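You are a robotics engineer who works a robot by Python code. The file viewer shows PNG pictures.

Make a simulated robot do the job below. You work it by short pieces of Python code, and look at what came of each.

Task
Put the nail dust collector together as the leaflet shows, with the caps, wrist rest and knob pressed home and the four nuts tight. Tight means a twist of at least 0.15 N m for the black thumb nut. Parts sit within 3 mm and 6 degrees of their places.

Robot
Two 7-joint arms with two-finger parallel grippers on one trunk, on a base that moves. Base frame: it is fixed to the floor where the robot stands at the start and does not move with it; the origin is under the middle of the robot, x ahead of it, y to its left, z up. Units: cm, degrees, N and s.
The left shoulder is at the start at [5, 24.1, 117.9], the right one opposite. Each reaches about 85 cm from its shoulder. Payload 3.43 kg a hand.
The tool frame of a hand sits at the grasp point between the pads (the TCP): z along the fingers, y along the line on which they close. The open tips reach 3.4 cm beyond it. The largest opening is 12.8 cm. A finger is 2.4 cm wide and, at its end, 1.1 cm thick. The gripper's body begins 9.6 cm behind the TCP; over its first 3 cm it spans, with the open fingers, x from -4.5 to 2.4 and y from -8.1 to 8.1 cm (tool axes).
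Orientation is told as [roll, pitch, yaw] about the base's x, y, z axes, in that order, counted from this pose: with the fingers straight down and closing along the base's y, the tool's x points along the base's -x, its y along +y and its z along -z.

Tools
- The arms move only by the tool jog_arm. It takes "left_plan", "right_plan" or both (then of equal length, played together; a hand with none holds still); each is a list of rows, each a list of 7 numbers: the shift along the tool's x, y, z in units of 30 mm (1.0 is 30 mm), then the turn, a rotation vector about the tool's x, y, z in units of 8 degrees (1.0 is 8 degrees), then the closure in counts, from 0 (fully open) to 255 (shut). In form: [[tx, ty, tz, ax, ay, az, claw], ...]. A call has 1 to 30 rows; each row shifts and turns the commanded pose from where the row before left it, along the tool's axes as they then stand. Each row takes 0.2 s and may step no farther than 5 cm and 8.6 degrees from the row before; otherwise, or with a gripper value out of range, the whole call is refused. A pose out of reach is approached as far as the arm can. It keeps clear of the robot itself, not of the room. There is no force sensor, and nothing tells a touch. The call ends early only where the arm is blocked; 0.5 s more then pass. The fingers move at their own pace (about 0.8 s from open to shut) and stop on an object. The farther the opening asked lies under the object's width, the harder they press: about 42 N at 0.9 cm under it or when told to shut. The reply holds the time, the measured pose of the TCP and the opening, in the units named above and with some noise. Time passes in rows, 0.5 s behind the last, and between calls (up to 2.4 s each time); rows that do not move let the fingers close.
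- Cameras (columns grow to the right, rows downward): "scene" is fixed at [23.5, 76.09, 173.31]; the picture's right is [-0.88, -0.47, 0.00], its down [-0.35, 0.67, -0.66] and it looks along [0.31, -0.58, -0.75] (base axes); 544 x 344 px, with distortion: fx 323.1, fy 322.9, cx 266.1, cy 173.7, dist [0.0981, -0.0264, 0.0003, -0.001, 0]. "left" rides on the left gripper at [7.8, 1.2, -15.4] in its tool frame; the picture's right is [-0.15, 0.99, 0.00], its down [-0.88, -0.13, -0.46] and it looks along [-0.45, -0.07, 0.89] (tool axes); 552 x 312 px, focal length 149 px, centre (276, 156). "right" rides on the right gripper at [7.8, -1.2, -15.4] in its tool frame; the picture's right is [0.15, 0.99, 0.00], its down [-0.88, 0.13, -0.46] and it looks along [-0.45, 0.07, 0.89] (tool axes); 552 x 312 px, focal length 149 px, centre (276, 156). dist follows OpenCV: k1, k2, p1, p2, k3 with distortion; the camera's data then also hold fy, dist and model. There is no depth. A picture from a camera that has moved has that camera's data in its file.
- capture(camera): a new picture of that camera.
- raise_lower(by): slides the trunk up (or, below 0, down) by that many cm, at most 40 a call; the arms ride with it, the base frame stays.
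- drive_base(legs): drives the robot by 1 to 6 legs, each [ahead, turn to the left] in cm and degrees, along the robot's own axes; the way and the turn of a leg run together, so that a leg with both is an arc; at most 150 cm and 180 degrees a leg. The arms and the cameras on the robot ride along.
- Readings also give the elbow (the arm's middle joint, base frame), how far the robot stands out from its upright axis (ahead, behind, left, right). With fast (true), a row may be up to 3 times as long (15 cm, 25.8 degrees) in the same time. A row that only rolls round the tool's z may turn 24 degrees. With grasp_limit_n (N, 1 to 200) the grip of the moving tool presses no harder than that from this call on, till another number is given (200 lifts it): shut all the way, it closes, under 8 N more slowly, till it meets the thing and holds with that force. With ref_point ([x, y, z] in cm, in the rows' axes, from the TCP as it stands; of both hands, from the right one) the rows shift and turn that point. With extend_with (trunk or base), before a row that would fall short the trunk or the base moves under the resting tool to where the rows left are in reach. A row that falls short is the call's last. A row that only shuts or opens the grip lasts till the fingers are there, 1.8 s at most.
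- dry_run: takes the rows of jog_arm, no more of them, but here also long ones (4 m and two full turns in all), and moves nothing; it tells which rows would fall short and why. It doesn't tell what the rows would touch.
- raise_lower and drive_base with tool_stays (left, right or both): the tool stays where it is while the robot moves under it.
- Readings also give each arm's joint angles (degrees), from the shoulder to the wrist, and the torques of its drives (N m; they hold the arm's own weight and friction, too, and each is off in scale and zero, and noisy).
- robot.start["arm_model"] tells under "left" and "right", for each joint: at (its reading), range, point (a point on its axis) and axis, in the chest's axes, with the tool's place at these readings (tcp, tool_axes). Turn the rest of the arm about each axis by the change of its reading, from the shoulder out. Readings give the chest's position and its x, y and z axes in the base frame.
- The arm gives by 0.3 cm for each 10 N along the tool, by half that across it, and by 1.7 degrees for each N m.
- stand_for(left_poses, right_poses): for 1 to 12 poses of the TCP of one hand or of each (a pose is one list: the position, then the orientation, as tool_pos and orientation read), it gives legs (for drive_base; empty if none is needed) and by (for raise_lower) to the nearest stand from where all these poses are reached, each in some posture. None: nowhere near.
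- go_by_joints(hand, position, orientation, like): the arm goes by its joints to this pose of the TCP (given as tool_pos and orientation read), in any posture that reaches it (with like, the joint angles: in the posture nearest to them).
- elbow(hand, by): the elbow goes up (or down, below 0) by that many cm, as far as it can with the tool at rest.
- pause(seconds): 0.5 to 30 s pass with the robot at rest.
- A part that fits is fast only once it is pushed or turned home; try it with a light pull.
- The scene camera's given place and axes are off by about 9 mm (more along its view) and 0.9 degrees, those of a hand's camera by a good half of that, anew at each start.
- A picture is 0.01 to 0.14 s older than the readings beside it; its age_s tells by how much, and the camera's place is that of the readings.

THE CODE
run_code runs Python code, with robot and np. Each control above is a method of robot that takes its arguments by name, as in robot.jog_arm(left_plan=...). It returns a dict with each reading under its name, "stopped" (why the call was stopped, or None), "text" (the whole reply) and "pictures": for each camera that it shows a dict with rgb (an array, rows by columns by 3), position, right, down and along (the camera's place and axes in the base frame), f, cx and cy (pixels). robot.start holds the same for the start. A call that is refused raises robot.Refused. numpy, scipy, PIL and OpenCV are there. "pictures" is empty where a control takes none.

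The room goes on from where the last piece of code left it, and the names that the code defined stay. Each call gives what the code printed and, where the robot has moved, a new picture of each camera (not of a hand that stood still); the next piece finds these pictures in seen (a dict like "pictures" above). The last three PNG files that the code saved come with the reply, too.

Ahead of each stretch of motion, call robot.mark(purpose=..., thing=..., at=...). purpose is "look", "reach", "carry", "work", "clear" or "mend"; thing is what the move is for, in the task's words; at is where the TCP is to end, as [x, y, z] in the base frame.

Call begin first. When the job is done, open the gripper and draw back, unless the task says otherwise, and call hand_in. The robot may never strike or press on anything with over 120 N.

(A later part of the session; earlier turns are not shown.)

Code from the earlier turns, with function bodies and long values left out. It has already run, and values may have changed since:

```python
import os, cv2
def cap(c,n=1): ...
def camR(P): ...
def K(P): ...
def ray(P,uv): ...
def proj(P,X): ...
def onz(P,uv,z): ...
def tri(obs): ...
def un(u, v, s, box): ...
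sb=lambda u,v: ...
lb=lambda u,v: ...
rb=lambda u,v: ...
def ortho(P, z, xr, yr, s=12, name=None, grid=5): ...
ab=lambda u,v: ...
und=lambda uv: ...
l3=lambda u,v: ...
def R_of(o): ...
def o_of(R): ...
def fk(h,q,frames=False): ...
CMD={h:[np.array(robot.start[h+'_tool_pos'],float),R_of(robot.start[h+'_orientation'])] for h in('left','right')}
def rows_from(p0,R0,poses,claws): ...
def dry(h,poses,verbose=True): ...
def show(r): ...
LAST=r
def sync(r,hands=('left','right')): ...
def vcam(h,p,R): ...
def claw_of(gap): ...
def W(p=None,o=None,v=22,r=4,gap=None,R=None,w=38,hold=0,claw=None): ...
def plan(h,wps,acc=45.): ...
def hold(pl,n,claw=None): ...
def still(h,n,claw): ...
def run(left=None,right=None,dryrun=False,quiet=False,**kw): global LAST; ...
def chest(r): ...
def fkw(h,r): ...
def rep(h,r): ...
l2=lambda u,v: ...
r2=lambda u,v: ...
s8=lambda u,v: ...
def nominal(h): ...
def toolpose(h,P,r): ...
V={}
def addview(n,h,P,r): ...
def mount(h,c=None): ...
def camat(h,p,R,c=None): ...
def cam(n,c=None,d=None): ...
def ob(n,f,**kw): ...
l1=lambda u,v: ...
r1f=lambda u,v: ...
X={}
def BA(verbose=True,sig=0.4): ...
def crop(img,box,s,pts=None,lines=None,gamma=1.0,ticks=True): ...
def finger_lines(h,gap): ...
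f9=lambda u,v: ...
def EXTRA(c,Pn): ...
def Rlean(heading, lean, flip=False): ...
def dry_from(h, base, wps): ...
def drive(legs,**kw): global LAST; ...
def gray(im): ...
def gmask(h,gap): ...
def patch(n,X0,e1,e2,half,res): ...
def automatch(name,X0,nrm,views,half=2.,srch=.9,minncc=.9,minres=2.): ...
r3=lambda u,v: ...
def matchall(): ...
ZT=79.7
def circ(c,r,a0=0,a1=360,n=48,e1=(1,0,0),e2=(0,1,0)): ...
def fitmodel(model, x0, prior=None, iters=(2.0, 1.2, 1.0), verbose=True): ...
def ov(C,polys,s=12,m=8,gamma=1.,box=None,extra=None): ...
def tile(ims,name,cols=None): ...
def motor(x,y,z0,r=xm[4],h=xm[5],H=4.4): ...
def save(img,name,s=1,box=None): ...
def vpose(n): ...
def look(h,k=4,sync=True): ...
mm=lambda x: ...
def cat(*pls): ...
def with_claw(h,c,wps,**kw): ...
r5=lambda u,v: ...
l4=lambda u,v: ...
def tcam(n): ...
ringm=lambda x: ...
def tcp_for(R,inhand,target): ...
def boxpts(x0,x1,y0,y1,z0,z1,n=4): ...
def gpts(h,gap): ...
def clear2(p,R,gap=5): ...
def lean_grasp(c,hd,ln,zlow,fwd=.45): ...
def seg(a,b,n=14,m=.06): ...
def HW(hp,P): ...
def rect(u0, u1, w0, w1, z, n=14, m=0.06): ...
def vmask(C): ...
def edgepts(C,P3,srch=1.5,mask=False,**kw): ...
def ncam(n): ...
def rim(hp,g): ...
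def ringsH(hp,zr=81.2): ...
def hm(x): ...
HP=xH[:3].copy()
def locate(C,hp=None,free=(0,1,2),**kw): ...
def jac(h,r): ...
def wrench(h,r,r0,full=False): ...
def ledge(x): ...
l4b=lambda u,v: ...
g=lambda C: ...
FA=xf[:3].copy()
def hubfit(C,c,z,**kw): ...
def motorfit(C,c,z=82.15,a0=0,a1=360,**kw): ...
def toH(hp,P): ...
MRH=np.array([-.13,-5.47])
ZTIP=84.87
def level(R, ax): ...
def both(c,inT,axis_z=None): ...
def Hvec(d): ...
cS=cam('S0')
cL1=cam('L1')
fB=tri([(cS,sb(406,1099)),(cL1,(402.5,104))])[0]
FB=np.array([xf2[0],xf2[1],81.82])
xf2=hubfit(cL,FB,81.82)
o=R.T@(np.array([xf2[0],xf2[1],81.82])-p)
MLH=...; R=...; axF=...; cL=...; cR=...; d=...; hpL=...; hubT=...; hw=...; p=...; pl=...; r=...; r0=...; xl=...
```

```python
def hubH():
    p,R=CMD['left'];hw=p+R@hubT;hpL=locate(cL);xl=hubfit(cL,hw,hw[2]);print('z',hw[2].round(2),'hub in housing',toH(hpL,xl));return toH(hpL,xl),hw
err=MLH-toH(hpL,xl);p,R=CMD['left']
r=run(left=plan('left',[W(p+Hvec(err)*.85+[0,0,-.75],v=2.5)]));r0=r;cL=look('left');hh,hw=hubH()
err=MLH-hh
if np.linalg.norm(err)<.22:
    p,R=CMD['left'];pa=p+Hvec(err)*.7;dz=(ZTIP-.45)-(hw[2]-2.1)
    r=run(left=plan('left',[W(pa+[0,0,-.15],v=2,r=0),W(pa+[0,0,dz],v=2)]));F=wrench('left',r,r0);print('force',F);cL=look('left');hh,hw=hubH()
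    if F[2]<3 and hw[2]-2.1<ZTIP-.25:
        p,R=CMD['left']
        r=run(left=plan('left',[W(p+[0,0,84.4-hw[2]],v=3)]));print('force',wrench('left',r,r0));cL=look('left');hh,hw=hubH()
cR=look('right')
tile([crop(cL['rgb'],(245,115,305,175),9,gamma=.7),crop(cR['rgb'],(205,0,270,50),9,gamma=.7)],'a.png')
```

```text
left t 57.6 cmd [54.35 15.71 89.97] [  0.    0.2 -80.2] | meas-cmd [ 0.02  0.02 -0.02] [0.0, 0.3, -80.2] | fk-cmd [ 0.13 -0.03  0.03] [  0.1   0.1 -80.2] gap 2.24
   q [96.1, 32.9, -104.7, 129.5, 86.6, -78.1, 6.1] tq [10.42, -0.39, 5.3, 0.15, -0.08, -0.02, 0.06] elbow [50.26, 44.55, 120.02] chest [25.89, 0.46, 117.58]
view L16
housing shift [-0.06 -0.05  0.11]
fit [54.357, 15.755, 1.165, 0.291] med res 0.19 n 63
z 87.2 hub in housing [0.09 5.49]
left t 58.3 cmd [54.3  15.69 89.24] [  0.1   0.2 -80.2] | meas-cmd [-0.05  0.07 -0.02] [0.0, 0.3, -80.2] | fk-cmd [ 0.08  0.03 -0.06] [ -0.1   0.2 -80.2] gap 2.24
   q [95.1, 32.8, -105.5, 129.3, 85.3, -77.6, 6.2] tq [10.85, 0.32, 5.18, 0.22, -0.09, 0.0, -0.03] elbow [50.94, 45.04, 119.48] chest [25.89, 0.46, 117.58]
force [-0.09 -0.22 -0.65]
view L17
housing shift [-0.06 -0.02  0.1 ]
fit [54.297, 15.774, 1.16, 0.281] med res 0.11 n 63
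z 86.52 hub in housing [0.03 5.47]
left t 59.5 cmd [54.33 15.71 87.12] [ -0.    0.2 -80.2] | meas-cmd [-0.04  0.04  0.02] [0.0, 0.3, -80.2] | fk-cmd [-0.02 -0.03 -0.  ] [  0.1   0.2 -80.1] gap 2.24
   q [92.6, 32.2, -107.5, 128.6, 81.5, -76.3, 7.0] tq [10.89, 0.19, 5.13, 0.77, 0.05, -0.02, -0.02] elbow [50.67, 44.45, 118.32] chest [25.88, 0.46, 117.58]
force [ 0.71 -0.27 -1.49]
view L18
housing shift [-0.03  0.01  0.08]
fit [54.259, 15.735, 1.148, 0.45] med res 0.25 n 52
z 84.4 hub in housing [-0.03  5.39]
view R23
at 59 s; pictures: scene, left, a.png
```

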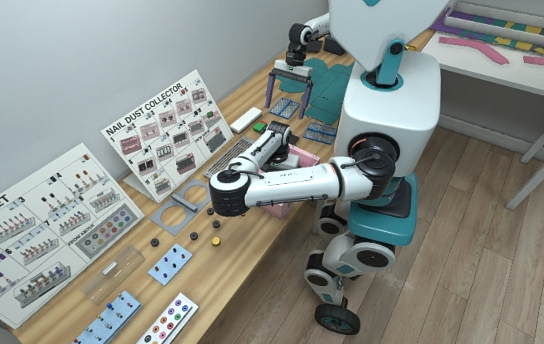

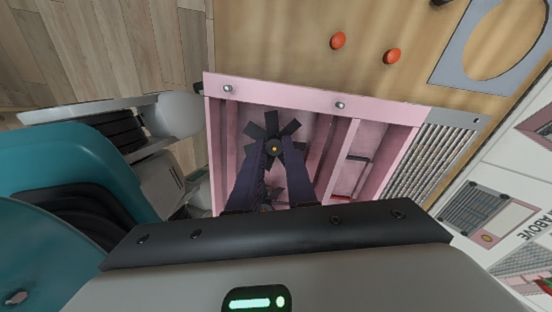

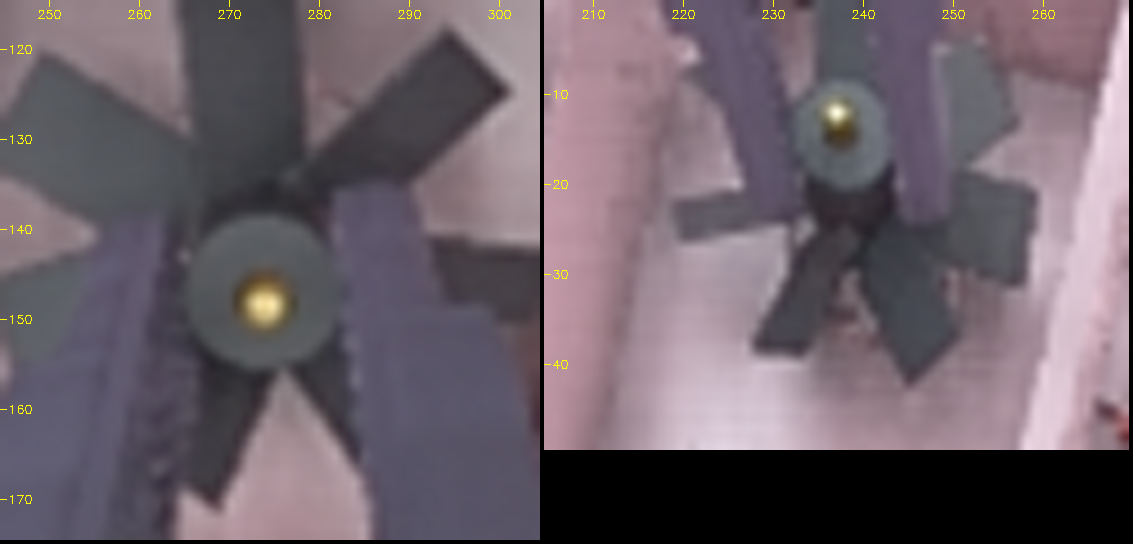

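```python
c18=ncam('L18');c15=ncam('L15');c5=ncam('L5');cL2=ncam('L2');cL4=ncam('L4')
def cyl(c,r,z0,z1): return [circ([c[0],c[1],z0],r),circ([c[0],c[1],z1],r)]
def silh(C,c,r,z0,z1,n=40):
    # outline of an upright cylinder as the camera sees it (counter-clockwise)
    d=np.array(C['position'][:2])-np.array(c[:2]);a=np.degrees(np.arctan2(d[1],d[0]));t=np.degrees(np.arccos(min(1,r/np.linalg.norm(d))))
    return [circ([c[0],c[1],z0],r,a-t*.9,a+t*.9,n//2),circ([c[0],c[1],z1],r,a+t*1.1,a+360-t*1.1,n//2)]
CAPCH=dict(ch=(.7,-1,0.),pol=1)
def capm(x): return [(C,s,CAPCH) for C,ks in((c18,(0,1)),(c15,(0,1)),(c5,(0,)),(cL4,(0,)),(cL2,(0,))) for k in ks for s in silh(C,x[2*k:2*k+2],x[4],x[5],x[6])]
xc=fitmodel(capm,[*X['cap1'][:2],*X['cap2'][:2],.8,79.8,80.7],iters=(3,2,1.2,1))
tile([ov(C,cyl(xc[2*k:2*k+2],*xc[4:]),18,m=5) for C,k in((c18,0),(c18,1),(c5,0),(cL2,0))]+[crop(C['rgb'],tuple(int(v) for v in np.r_[proj(C,[*xc[2*k:2*k+2],80.2])-12,proj(C,[*xc[2*k:2*k+2],80.2])+12]),18) for C,k in((c18,0),(c18,1),(c5,0),(cL2,0))],'a.png',4)
```

```text
fit [68.101, 26.297, 61.259, 27.592, 0.769, 79.977, 80.784] med res 0.20 n 280
at 59 s; pictures: a.png
```

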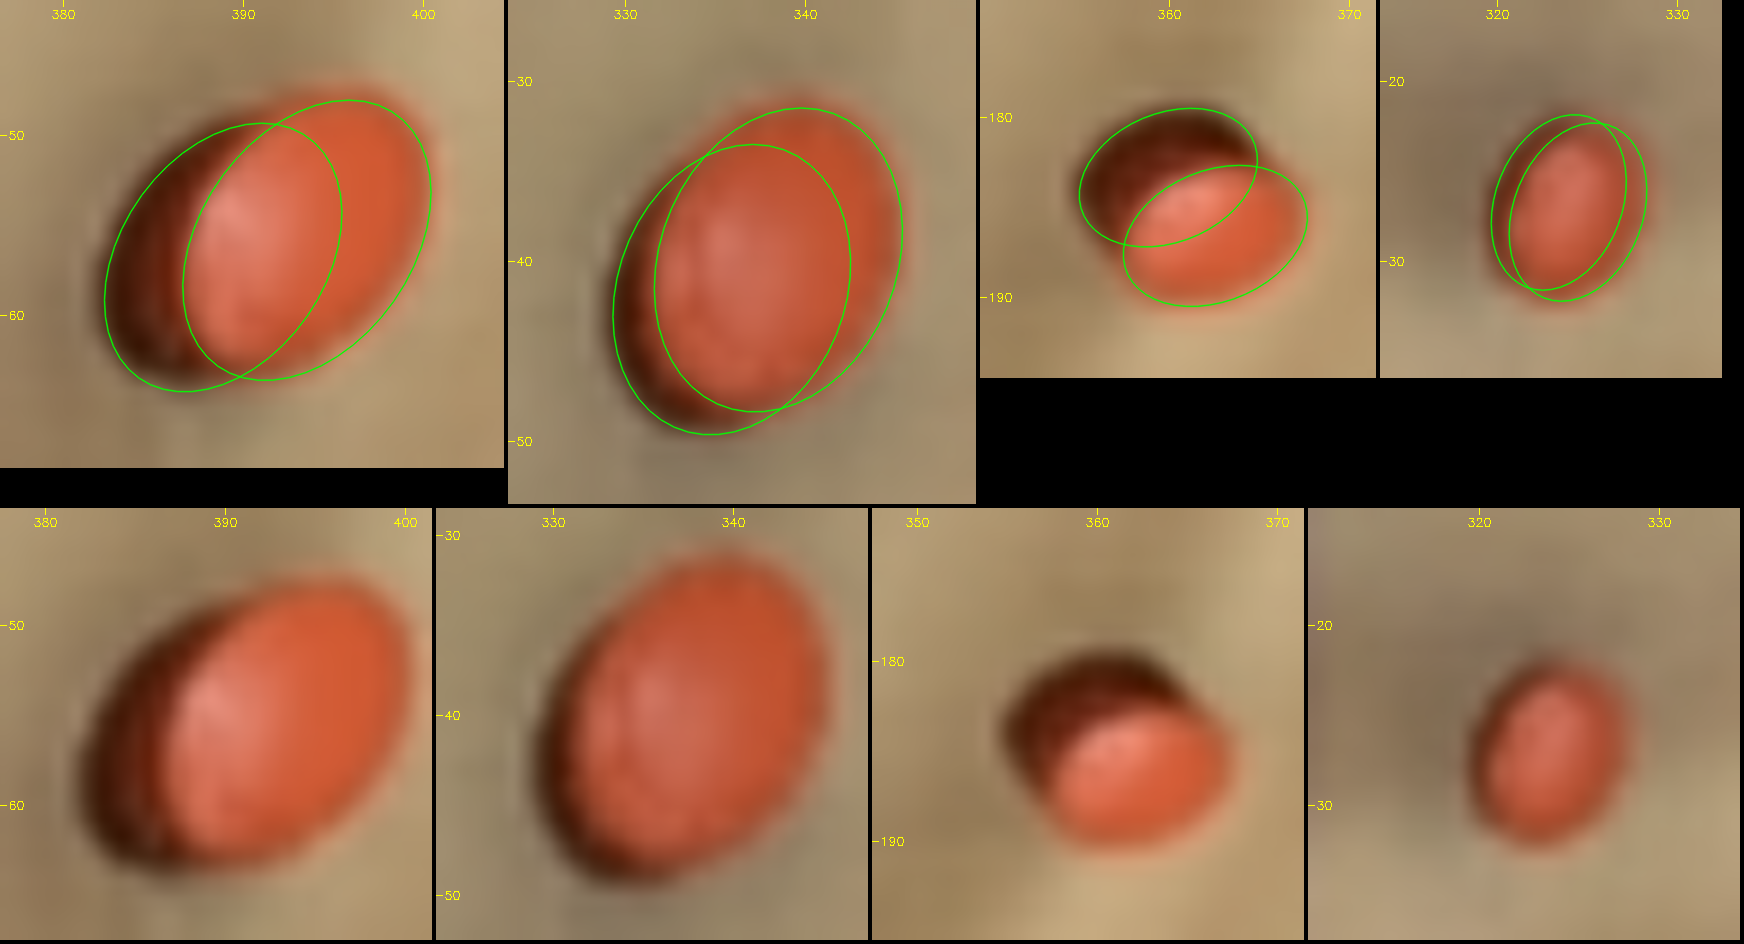

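```python
CAP1=xc[:2].copy();CAP2=xc[2:4].copy();p,R=CMD['left']
robot.mark(purpose='clear',thing='second fan',at=list(p+[0,0,8]))
r=run(left=still('left',2,claw_of(3.6)),quiet=True)
robot.mark(purpose='reach',thing='first cap',at=[CAP2[0],CAP2[1],83.35])
pl=plan('left',[W(p+[0,0,9.5],v=14,r=3),W([CAP2[0],CAP2[1],96.5],[0,0,-80],v=16,r=3),W([CAP2[0],CAP2[1],86],v=10)])
print(min(q[0][2] for q in pl[0] if 20<q[0][1]<25))
r=run(left=pl);cL=look('left');cR=look('right')
def capfit(C,c,z0=79.85,z1=80.72,**kw):
    return fitmodel(lambda x:[(C,s,CAPCH) for s in silh(C,x[:2],x[2],z0,z1)],[c[0],c[1],.78],prior=[1,1,.03],iters=kw.get('iters',(3,1.5,1)))
x=capfit(cL,CAP2)
tile([ov(cL,cyl(x,x[2],79.85,80.72),12,m=18),crop(cR['rgb'],(195,0,265,100),7,gamma=.7)],'a.png')
```

```text
96.53660754814013
left t 63.9 cmd [61.26 27.59 86.  ] [  0.   0. -80.] | meas-cmd [-0.12 -0.05  0.1 ] [0.3, 0.1, -79.8] | fk-cmd [-0.14 -0.03 -0.04] [  0.3   0.1 -79.8] gap 3.61
   q [91.5, 49.6, -107.6, 116.8, 83.0, -74.9, -21.8] tq [11.08, 0.36, 5.39, 0.87, -0.13, 0.05, -0.01] elbow [44.12, 51.07, 117.88] chest [25.92, 0.53, 117.63]
view L19
view R24
fit [61.216, 27.604, 0.765] med res 0.09 n 43
at 64 s; pictures: scene, left, a.png
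```

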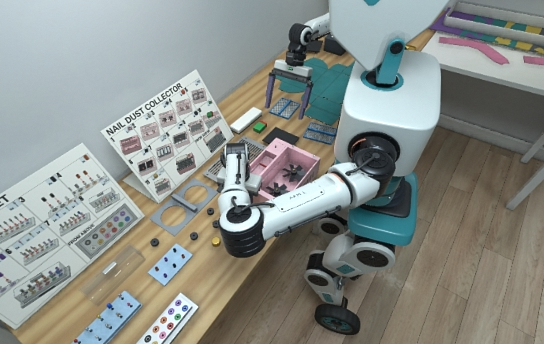

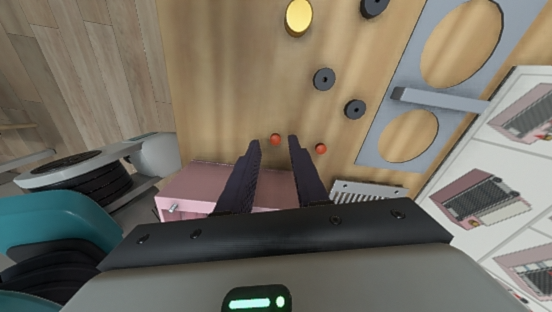

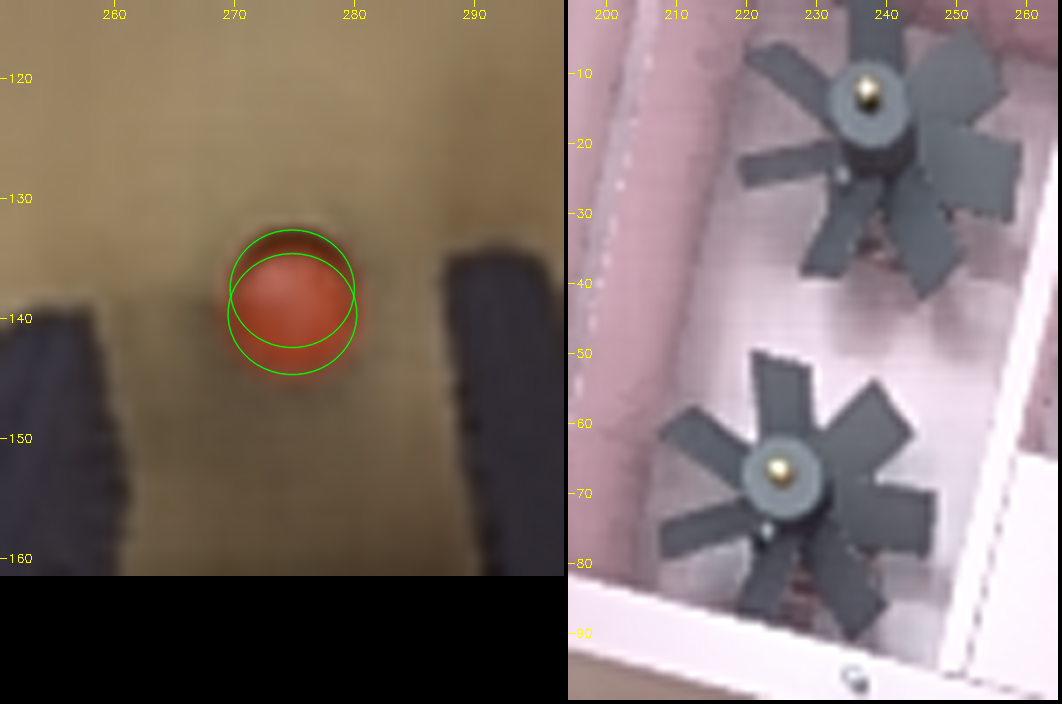

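```python
def pick_cap(c,MH,name):
    global cL,capB,axF,r0
    r0=LAST
    r=run(left=plan('left',[W([c[0],c[1],83.37],[0,0,-80],v=4)]));print('force',wrench('left',r,r0));cL=look('left')
    x=capfit(cL,c,iters=(2,1.2,1));p,R=CMD['left'];o=R.T@(np.array([x[0],x[1],ZT])-p);print('cap bottom in tool',o)
    if abs(o[0])>.5 or abs(o[1])>.5 or abs(o[2]-3.65)>.2: return False
    pg=np.array([x[0],x[1],p[2]]) if np.linalg.norm(o[:2])>.15 else p
    r=run(left=([(pg,R)]*3,[claw_of(2.4),claw_of(1.5),claw_of(.75)]));cL=look('left');p,R=CMD['left']
    x=capfit(cL,p,iters=(2,1.2,1));capB=R.T@(np.array([x[0],x[1],ZT])-p);axF=R.T@[0,0,1.];print(capB)
    if not 1.15<r['left_finger_gap']<1.75: return False
    Rg=level(R,axF);pt=tcp_for(Rg,capB,HW(HP,[*MH,ZTIP+3.2]))
    robot.mark(purpose='carry',thing=name,at=[pt[0],pt[1],88])
    pl=plan('left',[W(p+[0,0,12.5],v=16,r=3),W([pt[0],pt[1],96.5],R=Rg,v=20,r=2.5),W(pt,v=7)])
    print('lowest over the rim',min(q[0][2] for q in pl[0] if 18.5<q[0][1]<24.5))
    r0=run(left=hold(pl,1));cL=look('left');return True
if pick_cap(x[:2],MRH,'first cap'):
    cR=look('right');hpL=locate(cL);p,R=CMD['left'];cb=p+R@capB;s=HW(hpL,[*MRH,ZTIP])
    tile([ov(cL,cyl(cb,.78,cb[2]+.15,cb[2]+1.02)+[circ([s[0],s[1],84.3],1.2),circ(s,.25)],18,m=8,gamma=.7),crop(cR['rgb'],(200,30,250,85),14,gamma=.7)],'a.png')
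```

```text
left t 65.0 cmd [61.22 27.6  83.37] [  0.   0. -80.] | meas-cmd [0.15 0.1  0.13] [-0.3, 0.0, -79.7] | fk-cmd [ 0.22  0.1  -0.07] [ -0.3   0.  -79.9] gap 3.61
   q [88.2, 48.4, -108.6, 113.9, 80.8, -72.5, -22.8] tq [11.25, -0.25, 5.93, 1.16, -0.09, 0.02, 0.06] elbow [44.47, 50.56, 116.44] chest [25.91, 0.54, 117.64]
force [ 0.26  0.33 -1.28]
view L20
fit [61.226, 27.609, 0.759] med res 0.10 n 43
cap bottom in tool [-0.06 -0.18  3.67]
left t 65.9 cmd [61.23 27.61 83.37] [ -0.3   0.  -79.8] | meas-cmd [ 0.08 -0.02  0.19] [-0.3, 0.0, -79.8] | fk-cmd [ 0.09  0.02 -0.04] [ -0.2   0.  -79.8] gap 1.51
   q [88.2, 48.5, -108.6, 114.3, 80.6, -72.5, -22.4] tq [11.03, 0.57, 6.12, 1.18, -0.03, -0.04, -0.01] elbow [44.47, 50.56, 116.44] chest [25.92, 0.54, 117.64]
view L21
fit [61.202, 27.577, 0.746] med res 0.10 n 43
[ 0.04 -0.05  3.73]
lowest over the rim 96.04407686924
left t 69.4 cmd [53.06  4.91 91.8 ] [ -0.3   0.  -79.8] | meas-cmd [-0.13  0.   -0.05] [-0.3, -0.1, -79.8] | fk-cmd [-0.05  0.   -0.03] [ -0.2  -0.1 -79.7] gap 1.5
   q [98.3, 10.9, -101.0, 121.6, 92.3, -77.6, 19.9] tq [11.04, 0.65, 5.7, -0.41, 0.04, 0.01, -0.07] elbow [55.99, 34.32, 121.57] chest [25.93, 0.41, 117.59]
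view L22
view R25
housing shift [ 0.03 -0.04 -0.09]
at 69 s; pictures: scene, left, a.png
```

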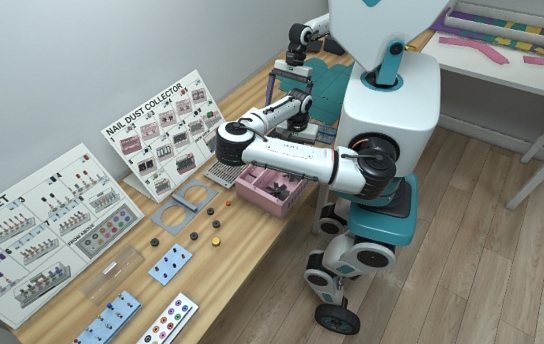

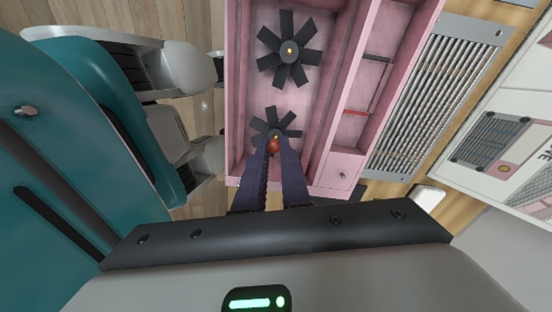

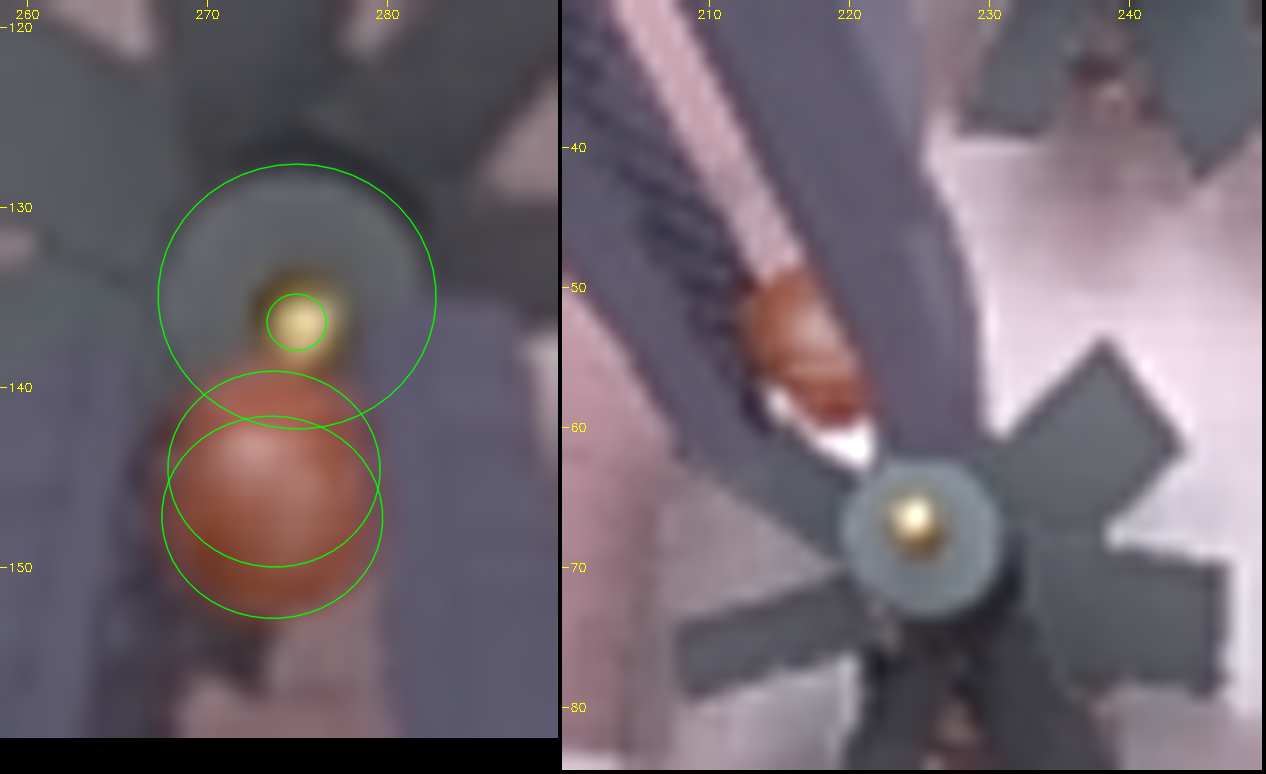

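```python
xx=fitmodel(lambda x:[(g(cR),circ([x[0],x[1],x[2]],1.17),dict(pol=1,minmag=3)),(g(cL),circ([x[0],x[1],x[2]],1.17,10,130,24),dict(pol=1,minmag=2))],[s[0],s[1],84.3],iters=(1.5,1,1))
print('tip',tri([(cL,(275.2,136.4)),(cR,(224.8,66.6))]))
def capfit2(C,cb):
    return fitmodel(lambda x:[(C,s,dict(ch=(1,-.6,-.4),pol=1)) for s in silh(C,x[:2],x[2],cb[2]+.08,cb[2]+.95)],[cb[0],cb[1],.8],prior=[1,1,.03],iters=(2,1.2,1))
x=capfit2(cL,cb);print('left',x[:2]-cb[:2]);x2=capfit2(cR,cb);print('right',x2[:2]-cb[:2])
tile([ov(cL,cyl(x,x[2],cb[2]+.08,cb[2]+.95)+[circ(xx,1.17),circ([xx[0],xx[1],ZTIP-.1],.25)],18,m=8,gamma=.7),ov(cR,cyl(x,x[2],cb[2]+.08,cb[2]+.95)+[circ(xx,1.17),circ([xx[0],xx[1],ZTIP-.1],.25)],18,m=8,gamma=.7),ov(ncam('L21'),cyl(vpose('L21')[0]+vpose('L21')[1]@(R.T@(np.array([x[0],x[1],cb[2]])-p)),x[2],ZT+.08,ZT+.95),18,m=8,gamma=.7)],'a.png')
```

```text
fit [52.965, 4.893, 84.455] med res 0.20 n 71
tip (array([53.03,  4.92, 84.94]), [array([-0.1,  0. ]), array([ 0.1, -0. ])])
fit [52.85, 4.902, 0.764] med res 0.10 n 43
left [-0.02 -0.03]
fit [52.778, 5.06, 0.735] med res 0.09 n 33
right [-0.09  0.13]
at 69 s; pictures: a.png
```

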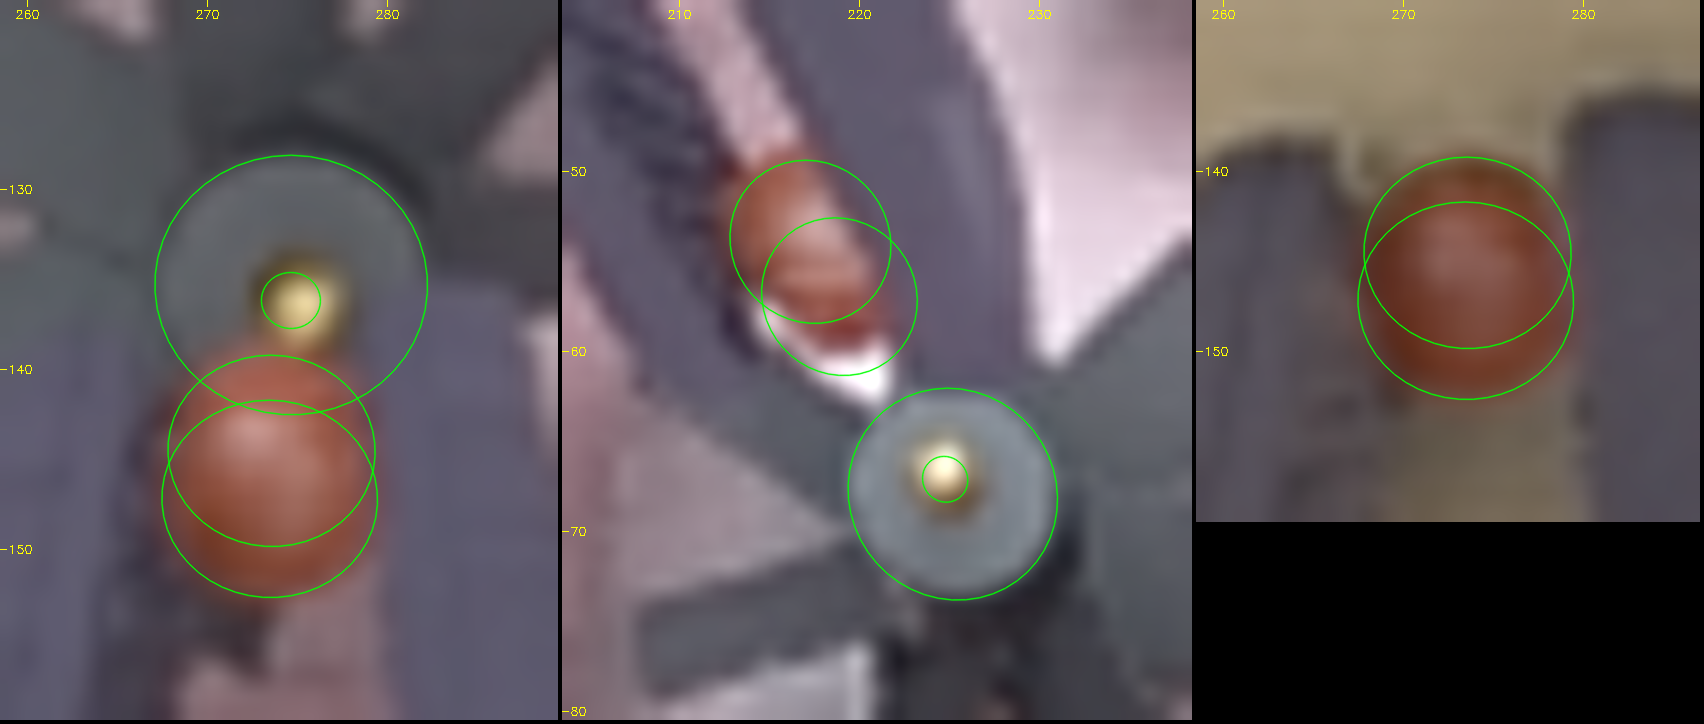

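```python
ZT=79.85;ZTIP=85.0;ZHUB=84.45
capB=R.T@(np.array([x[0],x[1],cb[2]+.16])-p);print(capB)
MRH=toH(hpL,[52.99,4.9]);print(MRH)
pt=tcp_for(R,capB,[52.99,4.9,ZTIP+.35])
r=run(left=plan('left',[W(pt,v=4)]));r0=r;cL=look('left');cR=look('right')
def cap_check(MH):
    hpL=locate(cL);p,R=CMD['left'];cb=p+R@capB;s=HW(hpL,[*MH,ZHUB])
    xs=fitmodel(lambda x:[(g(cL),circ([x[0],x[1],ZHUB],1.17,25,135,30),dict(pol=1,minmag=1.5))],s[:2],prior=[.2,.2],iters=(1.5,1,1))
    print('cap',cb,'shaft by rim',s[:2],'by hub',xs);return cb,s,xs
cb,s,xs=cap_check(MRH)
tile([ov(c,cyl(cb,.77,cb[2],cb[2]+.85)+[circ([*xs,ZHUB],1.17)],18,m=6,gamma=.7) for c in(cL,cR)],'a.png')
```

```text
[ 0.02 -0.07  3.57]
[-0.15 -5.47]
left t 70.6 cmd [53.08  4.9  88.92] [ -0.3  -0.1 -79.8] | meas-cmd [-0.1   0.05 -0.06] [-0.3, 0.0, -79.8] | fk-cmd [-0.02 -0.07  0.02] [ -0.3  -0.1 -79.9] gap 1.5
   q [95.3, 10.1, -104.3, 120.7, 87.9, -75.7, 20.3] tq [10.93, 0.8, 5.36, 0.5, -0.04, 0.03, -0.03] elbow [56.67, 34.05, 119.82] chest [25.93, 0.4, 117.59]
view L23
view R26
housing shift [ 0.01 -0.03 -0.08]
fit [52.995, 4.895] med res 0.09 n 27
cap [52.93  4.88 85.3 ] shaft by rim [52.96  4.91] by hub [53.    4.89]
at 71 s; pictures: scene, left, a.png
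```

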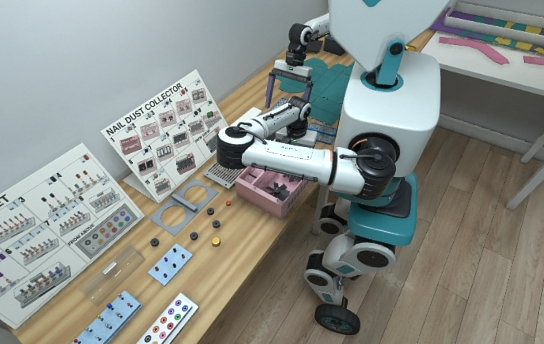

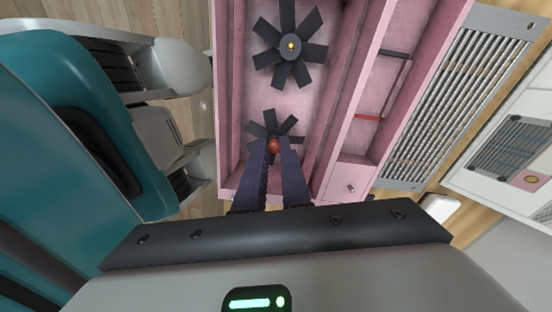

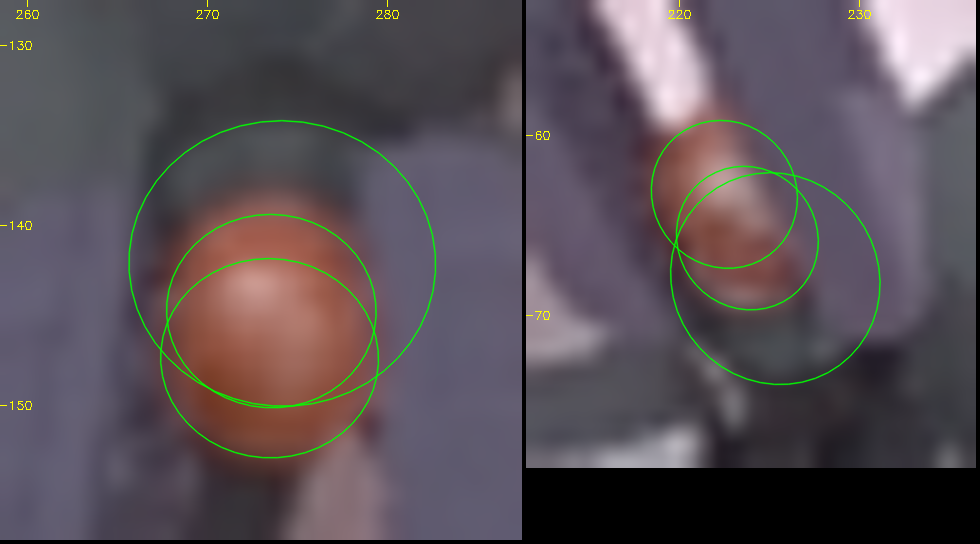

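```python
def zfk(h,r,inT): 
    pf,Rf=fkw(h,r);return (pf+Rf@inT)
p,R=CMD['left'];off=(p+R@capB)-zfk('left',r0,capB)
pa=p+np.array([xs[0]-cb[0],xs[1]-cb[1]-.03,0])*.8
r=run(left=plan('left',[W(pa+[0,0,-.2],v=2,r=0),W(pa+[0,0,-.85],v=1.5)]));print('force',wrench('left',r,r0),'cap bottom',zfk('left',r,capB)+off)
r=run(left=plan('left',[W(pa+[0,0,-1.3],v=1.5)]));print('force',wrench('left',r,r0),'cap bottom',zfk('left',r,capB)+off)
cL=look('left',sync=False);cR=look('right')
tile([crop(V['L23']['rgb'],(258,128,290,160),16,gamma=.7),crop(cL['rgb'],(258,128,290,160),16,gamma=.7),crop(cR['rgb'],(210,52,242,84),16,gamma=.7)],'a.png')
```

```text
left t 71.6 cmd [53.07  4.87 88.02] [ -0.3  -0.  -79.8] | meas-cmd [-0.14 -0.02  0.06] [-0.2, -0.1, -79.8] | fk-cmd [0.01 0.02 0.11] [ -0.2  -0.1 -79.7] gap 1.5
   q [94.5, 10.0, -105.3, 120.5, 86.6, -75.1, 20.6] tq [11.18, 0.93, 5.41, 0.83, 0.29, -0.26, 0.07] elbow [56.55, 33.82, 119.27] chest [25.94, 0.4, 117.59]
force [ 1.09 -1.46 -2.1 ] cap bottom [52.95  4.93 84.49]
left t 72.4 cmd [53.07  4.87 87.57] [ -0.3  -0.  -79.8] | meas-cmd [-0.15 -0.02  0.49] [-0.1, -0.3, -79.8] | fk-cmd [-0.05 -0.01  0.45] [ -0.1  -0.3 -79.9] gap 1.5
   q [94.9, 9.8, -106.0, 120.5, 86.5, -74.2, 20.6] tq [9.18, 0.16, 2.97, 0.64, 0.21, -0.29, 0.01] elbow [56.12, 33.75, 119.64] chest [25.86, 0.42, 117.65]
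force [ 0.88 -1.31  6.99] cap bottom [52.89  4.89 84.37]
view L24
view R27
at 72 s; pictures: scene, left, a.png
```

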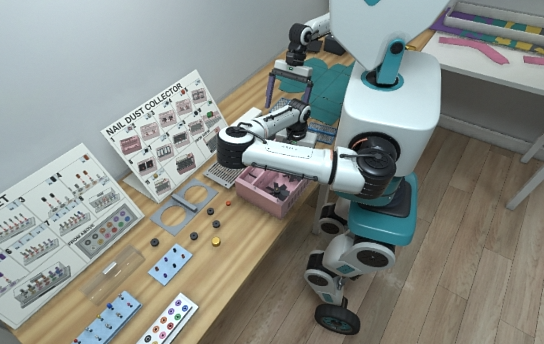

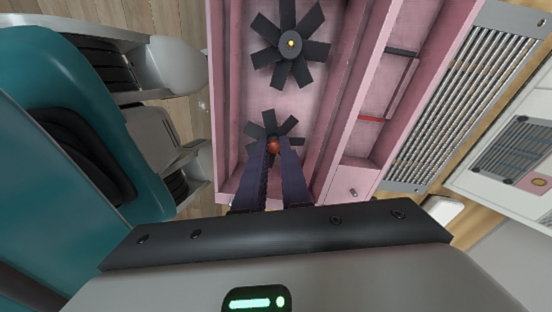

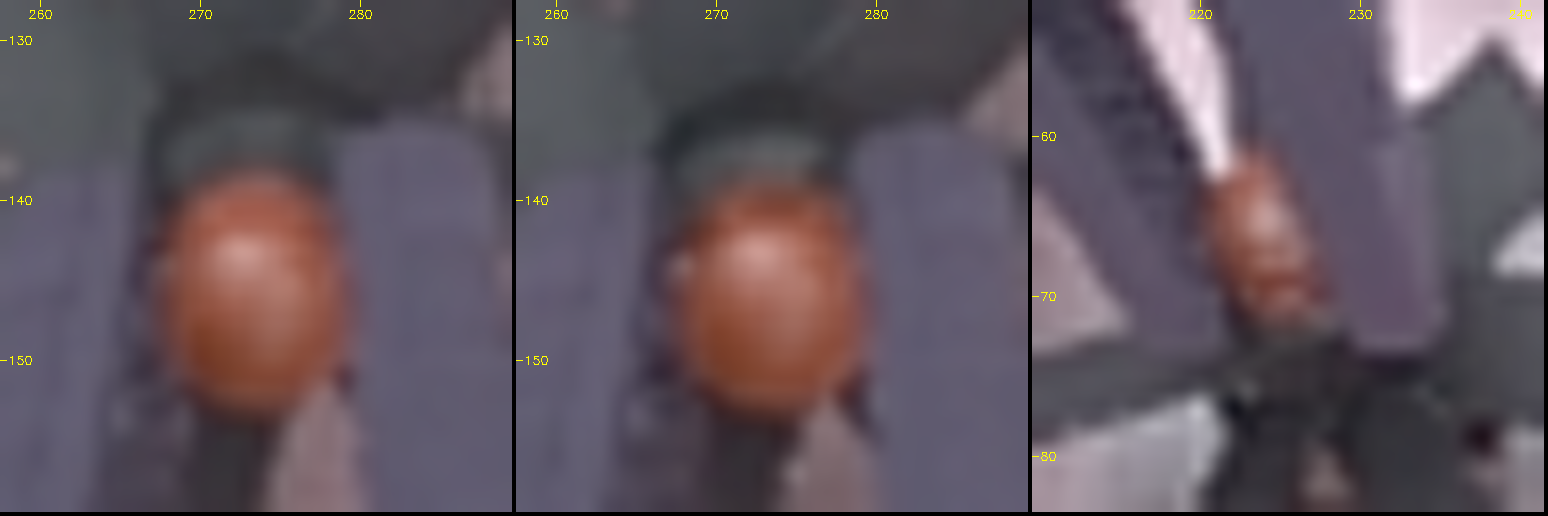

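```python
robot.mark(purpose='work',thing='first cap (press home, light pull)',at=list(pa+[0,0,-.9]))
r=run(left=plan('left',[W(pa+[0,0,-1.85],v=1.5)]));print('force',wrench('left',r,r0),'cap bottom',zfk('left',r,capB)+off)
cA=look('left',sync=False);cRa=look('right')
r=run(left=plan('left',[W(pa+[0,0,-.45],v=2.5)]));print('force',wrench('left',r,r0),'cap bottom',zfk('left',r,capB)+off)
cL=look('left',sync=False);cR=look('right')
def fanshift(A,Bq,box):
    a=gray(A['rgb'])[box[1]:box[3],box[0]:box[2]];b=gray(Bq['rgb'])[box[1]:box[3],box[0]:box[2]]
    a=(a-a.mean())/a.std();b=(b-b.mean())/b.std();M=np.eye(2,3,dtype=np.float32)
    try: cv2.findTransformECC(a,b,M,cv2.MOTION_TRANSLATION,(3,60,1e-5),None,3)
    except Exception as e: return None
    return M[:,2].round(2)
print('blade shift in left cam',fanshift(cA,cL,(255,102,305,130)),'cap',fanshift(cA,cL,(264,137,284,157)))
tile([crop(c['rgb'],(240,100,310,175),8,gamma=.7) for c in(cA,cL)]+[crop(c['rgb'],(200,45,255,100),10,gamma=.7) for c in(cRa,cR)],'a.png',2)
```

```text
left t 73.2 cmd [53.07  4.87 87.02] [ -0.3  -0.  -79.8] | meas-cmd [-0.15 -0.04  1.03] [0.0, -0.2, -79.8] | fk-cmd [-0.01 -0.01  1.01] [  0.1  -0.2 -79.9] gap 1.5
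   q [94.9, 9.7, -106.0, 120.4, 86.4, -74.3, 20.6] tq [5.11, -0.56, -0.35, -0.12, -0.21, 0.23, 0.07] elbow [56.11, 33.45, 119.89] chest [25.81, 0.43, 117.65]
force [-0.38  1.52 23.76] cap bottom [52.95  4.89 84.38]
view L25
view R28
left t 74.3 cmd [53.07  4.87 88.42] [ -0.3  -0.  -79.8] | meas-cmd [-0.1  -0.07 -0.06] [-0.2, -0.2, -79.7] | fk-cmd [0.02 0.02 0.05] [ -0.2  -0.2 -79.7] gap 1.5
   q [95.3, 10.0, -105.3, 120.6, 87.3, -74.7, 20.5] tq [11.76, 0.01, 5.58, 0.39, 0.39, -0.37, -0.03] elbow [56.22, 34.02, 120.05] chest [25.91, 0.43, 117.61]
force [ 1.18 -1.81 -3.59] cap bottom [52.96  4.92 84.83]
view L26
view R29
blade shift in left cam [0.03 0.04] cap [-0.02  0.08]
at 74 s; pictures: scene, left, a.png
```

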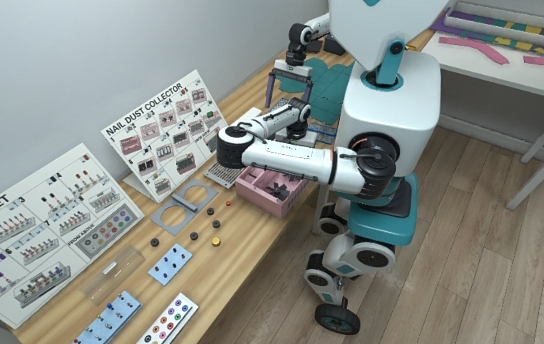

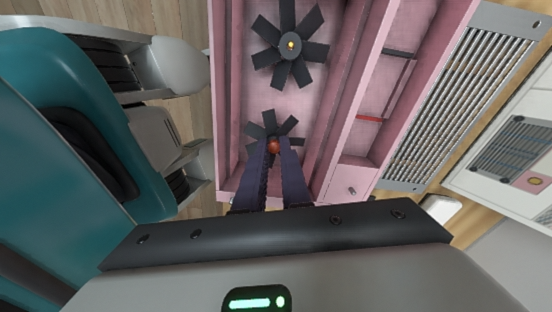

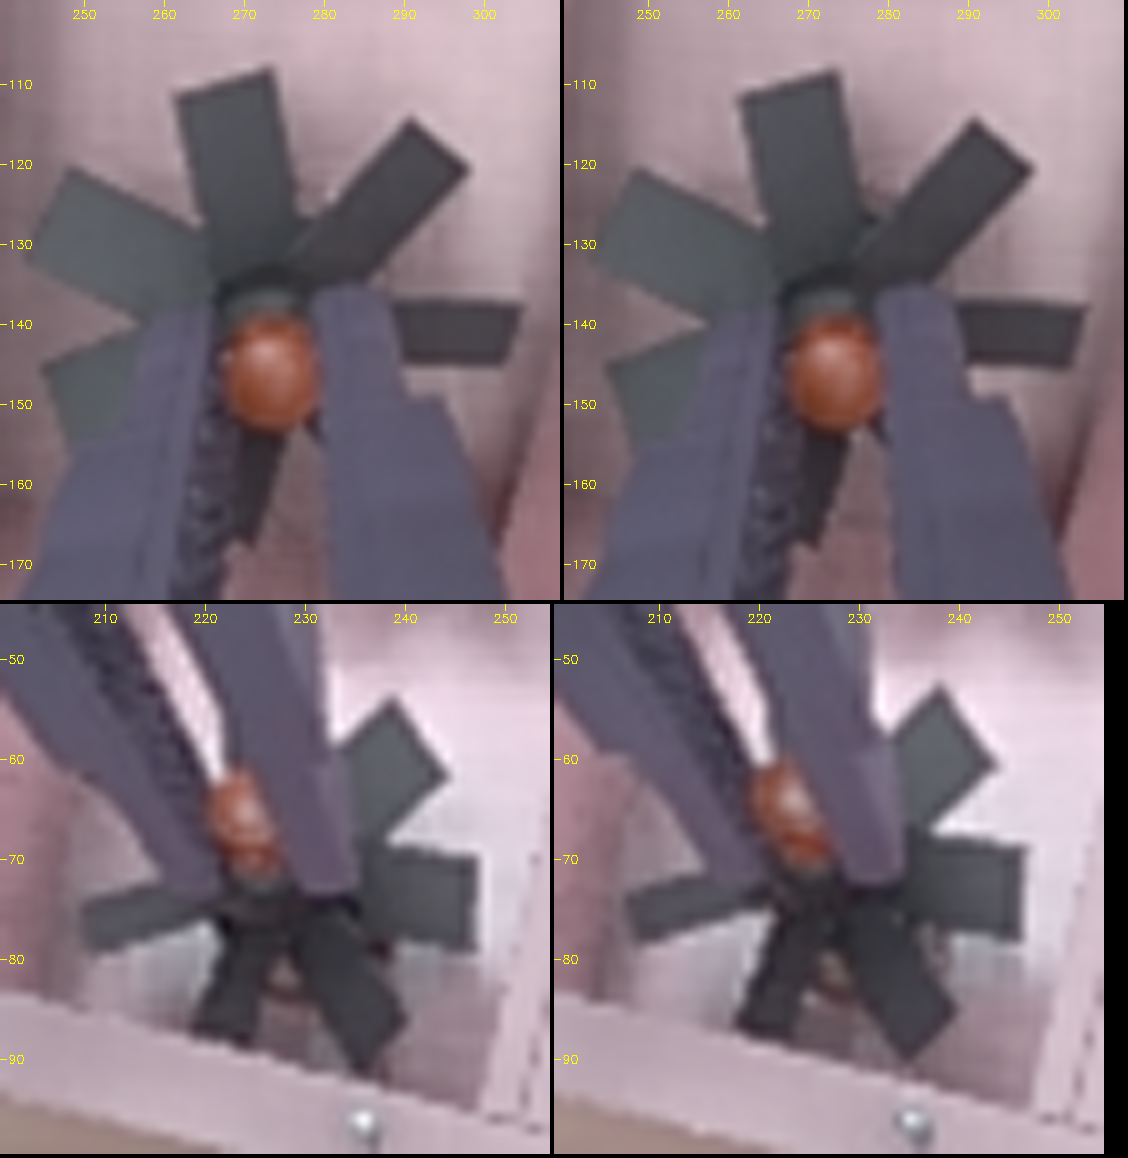

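```python
r=run(left=plan('left',[W(pa+[0,0,-.98],v=2)]));print('force',wrench('left',r,r0),'cap bottom',zfk('left',r,capB)+off)
p,R=CMD['left']
robot.mark(purpose='clear',thing='first cap',at=list(p+[0,0,8]))
r=run(left=still('left',2,claw_of(3.4)),quiet=True);cA=look('left')
robot.mark(purpose='reach',thing='second cap',at=[CAP1[0],CAP1[1],83.4])
p,R=CMD['left']
pl=plan('left',[W(p+[0,0,8.5],v=14,r=3),W([CAP1[0],CAP1[1],96.5],[0,0,-80],v=20,r=3),W([CAP1[0],CAP1[1],86],v=10)])
r=run(left=pl);cL=look('left');cR=look('right')
x=capfit(cL,CAP1)
tile([crop(cA['rgb'],(250,120,300,170),10,gamma=.7),ov(cL,cyl(x,x[2],79.85,80.72),12,m=14),crop(cR['rgb'],(200,45,255,100),10,gamma=.7)],'a.png')
```

```text
left t 75.0 cmd [53.07  4.87 87.89] [ -0.3  -0.  -79.8] | meas-cmd [-0.08  0.06  0.21] [-0.3, -0.2, -79.9] | fk-cmd [-0.01 -0.03  0.15] [ -0.2  -0.1 -79.8] gap 1.5
   q [94.8, 9.7, -105.8, 120.3, 86.7, -74.5, 20.5] tq [10.37, -0.03, 4.94, 0.35, 0.09, -0.26, -0.02] elbow [56.2, 33.54, 119.7] chest [25.9, 0.43, 117.63]
force [ 0.42 -0.89  1.23] cap bottom [52.93  4.88 84.39]
view L27
left t 79.7 cmd [68.1 26.3 86. ] [  0.   0. -80.] | meas-cmd [ 0.15 -0.05  0.1 ] [0.2, 0.2, -80.4] | fk-cmd [ 0.13 -0.   -0.04] [  0.    0.2 -80.4] gap 3.39
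   q [90.7, 39.2, -105.3, 99.6, 87.9, -75.4, -29.8] tq [13.15, -0.04, 6.15, -0.03, -0.11, 0.05, -0.05] elbow [48.09, 47.08, 117.6] chest [25.83, 0.51, 117.47]
view L28
view R30
fit [67.983, 26.257, 0.762] med res 0.02 n 43
at 80 s; pictures: scene, left, a.png
```

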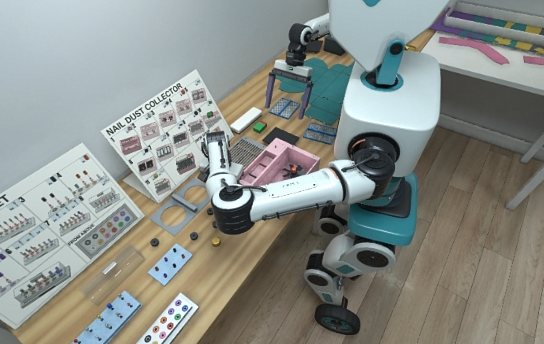

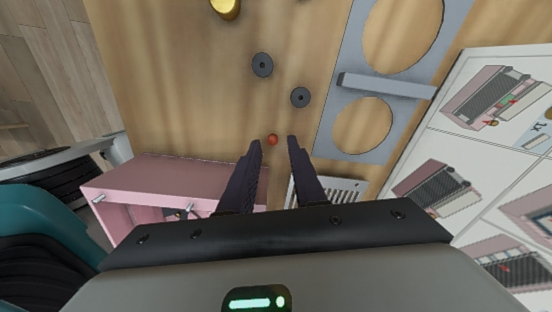

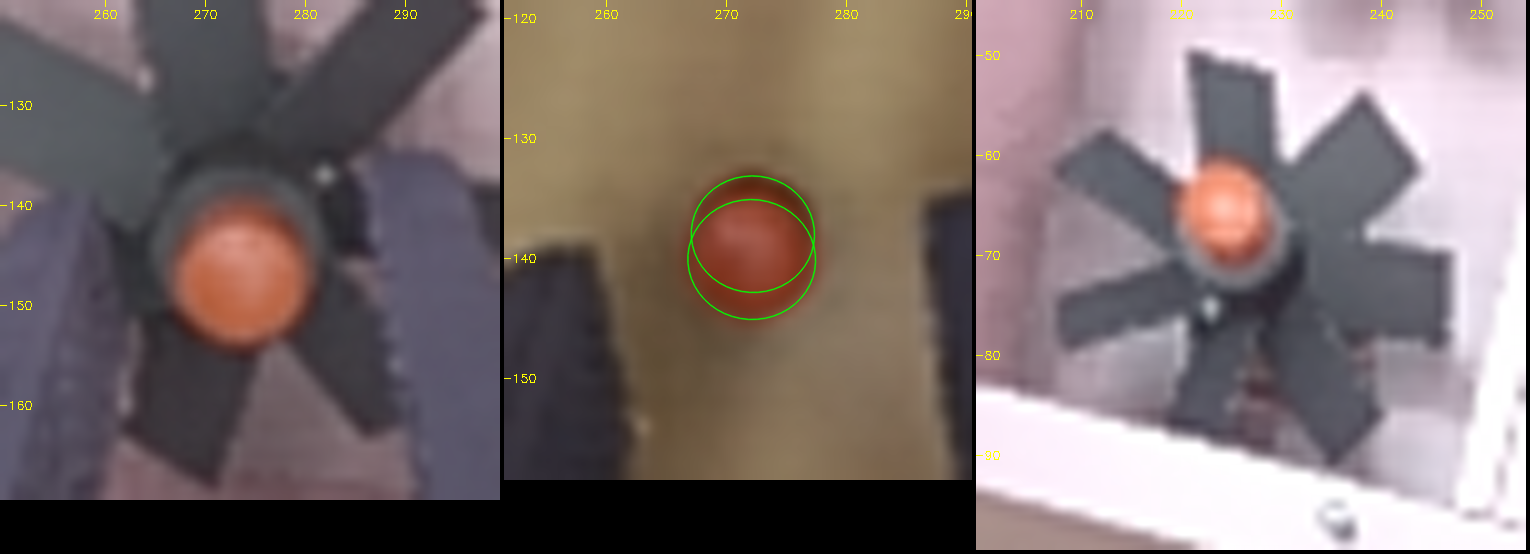

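```python
hpR=locate(cR);s=HW(hpR,[*MLH,ZHUB])
xx=fitmodel(lambda x:[(g(cR),circ([x[0],x[1],ZHUB],1.17),dict(pol=1,minmag=3))],s[:2],iters=(1.5,1,1));print('left hub in housing',toH(hpR,xx))
c=x[:2].copy();r0=LAST
r=run(left=plan('left',[W([c[0],c[1],83.45],[0,0,-80],v=4)]));print('force',wrench('left',r,r0));cL=look('left')
x=capfit(cL,c,iters=(2,1.2,1));p,R=CMD['left'];o=R.T@(np.array([x[0],x[1],ZT])-p);print('cap bottom in tool',o)
if abs(o[0])<.5 and abs(o[1])<.5 and abs(o[2]-3.6)<.2:
    pg=np.array([x[0],x[1],p[2]]) if np.linalg.norm(o[:2])>.15 else p
    r=run(left=([(pg,R)]*3,[claw_of(2.4),claw_of(1.5),claw_of(.75)]));cL=look('left');p,R=CMD['left']
    x=capfit(cL,p,iters=(2,1.2,1));capB=R.T@(np.array([x[0],x[1],ZT])-p);axF=R.T@[0,0,1.];print(capB)
    if 1.15<r['left_finger_gap']<1.75:
        Rg=level(R,axF);pt=tcp_for(Rg,capB,HW(HP,[*MLH,ZTIP+.6]))
        robot.mark(purpose='carry',thing='second cap',at=[pt[0],pt[1],88])
        pl=plan('left',[W(p+[0,0,12.5],v=16,r=3),W([pt[0],pt[1],96.5],R=Rg,v=20,r=2.5),W(pt,v=7)])
        r0=run(left=hold(pl,1));cL=look('left');cR=look('right')
        cb,s,xs=cap_check(MLH)
        tile([ov(c,cyl(cb,.77,cb[2],cb[2]+.85)+[circ([*xs,ZHUB],1.17)],18,m=6,gamma=.7) for c in(cL,cR)],'a.png')
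```

```text
housing shift [-0.05  0.04  0.17]
fit [54.24, 15.702] med res 0.22 n 47
left hub in housing [-0.02  5.33]
left t 80.9 cmd [67.98 26.26 83.45] [  0.   0. -80.] | meas-cmd [-0.22  0.06 -0.08] [0.2, -0.3, -79.9] | fk-cmd [-0.17  0.19 -0.12] [  0.2  -0.2 -79.8] gap 3.4
   q [87.7, 39.5, -106.2, 99.4, 85.1, -72.6, -28.9] tq [13.25, -0.21, 5.77, -0.02, -0.1, 0.12, -0.06] elbow [47.92, 47.3, 116.13] chest [25.82, 0.51, 117.47]
force [-0.15  0.15  0.43]
view L29
fit [68.045, 26.303, 0.757] med res 0.10 n 43
cap bottom in tool [-0.09  0.17  3.51]
left t 82.0 cmd [68.04 26.3  83.36] [  0.2  -0.2 -79.8] | meas-cmd [-0.   -0.06  0.06] [0.2, -0.3, -79.9] | fk-cmd [ 0.03  0.01 -0.07] [  0.2  -0.3 -79.9] gap 1.45
   q [87.6, 39.0, -106.1, 98.7, 85.3, -72.6, -29.2] tq [13.33, 0.07, 6.4, 0.29, -0.01, -0.01, -0.04] elbow [48.4, 47.21, 115.97] chest [25.83, 0.52, 117.47]
view L30
fit [68.005, 26.28, 0.749] med res 0.10 n 43
[ 0.07 -0.06  3.54]
left t 85.4 cmd [54.37 15.77 89.14] [  0.2  -0.3 -79.9] | meas-cmd [ 0.03  0.18 -0.18] [0.0, -0.2, -79.9] | fk-cmd [ 0.1   0.18 -0.12] [  0.   -0.1 -79.9] gap 1.45
   q [93.8, 33.4, -105.5, 129.2, 83.9, -77.5, 6.1] tq [10.87, 0.01, 5.52, 0.72, 0.0, 0.02, -0.04] elbow [50.49, 44.84, 119.15] chest [25.89, 0.53, 118.0]
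view L31
view R31
housing shift [-0.04  0.03  0.07]
fit [54.286, 15.746] med res 0.10 n 25
cap [54.4  15.99 85.49] shaft by rim [54.28 15.84] by hub [54.29 15.75]
at 85 s; pictures: scene, left, a.png
```

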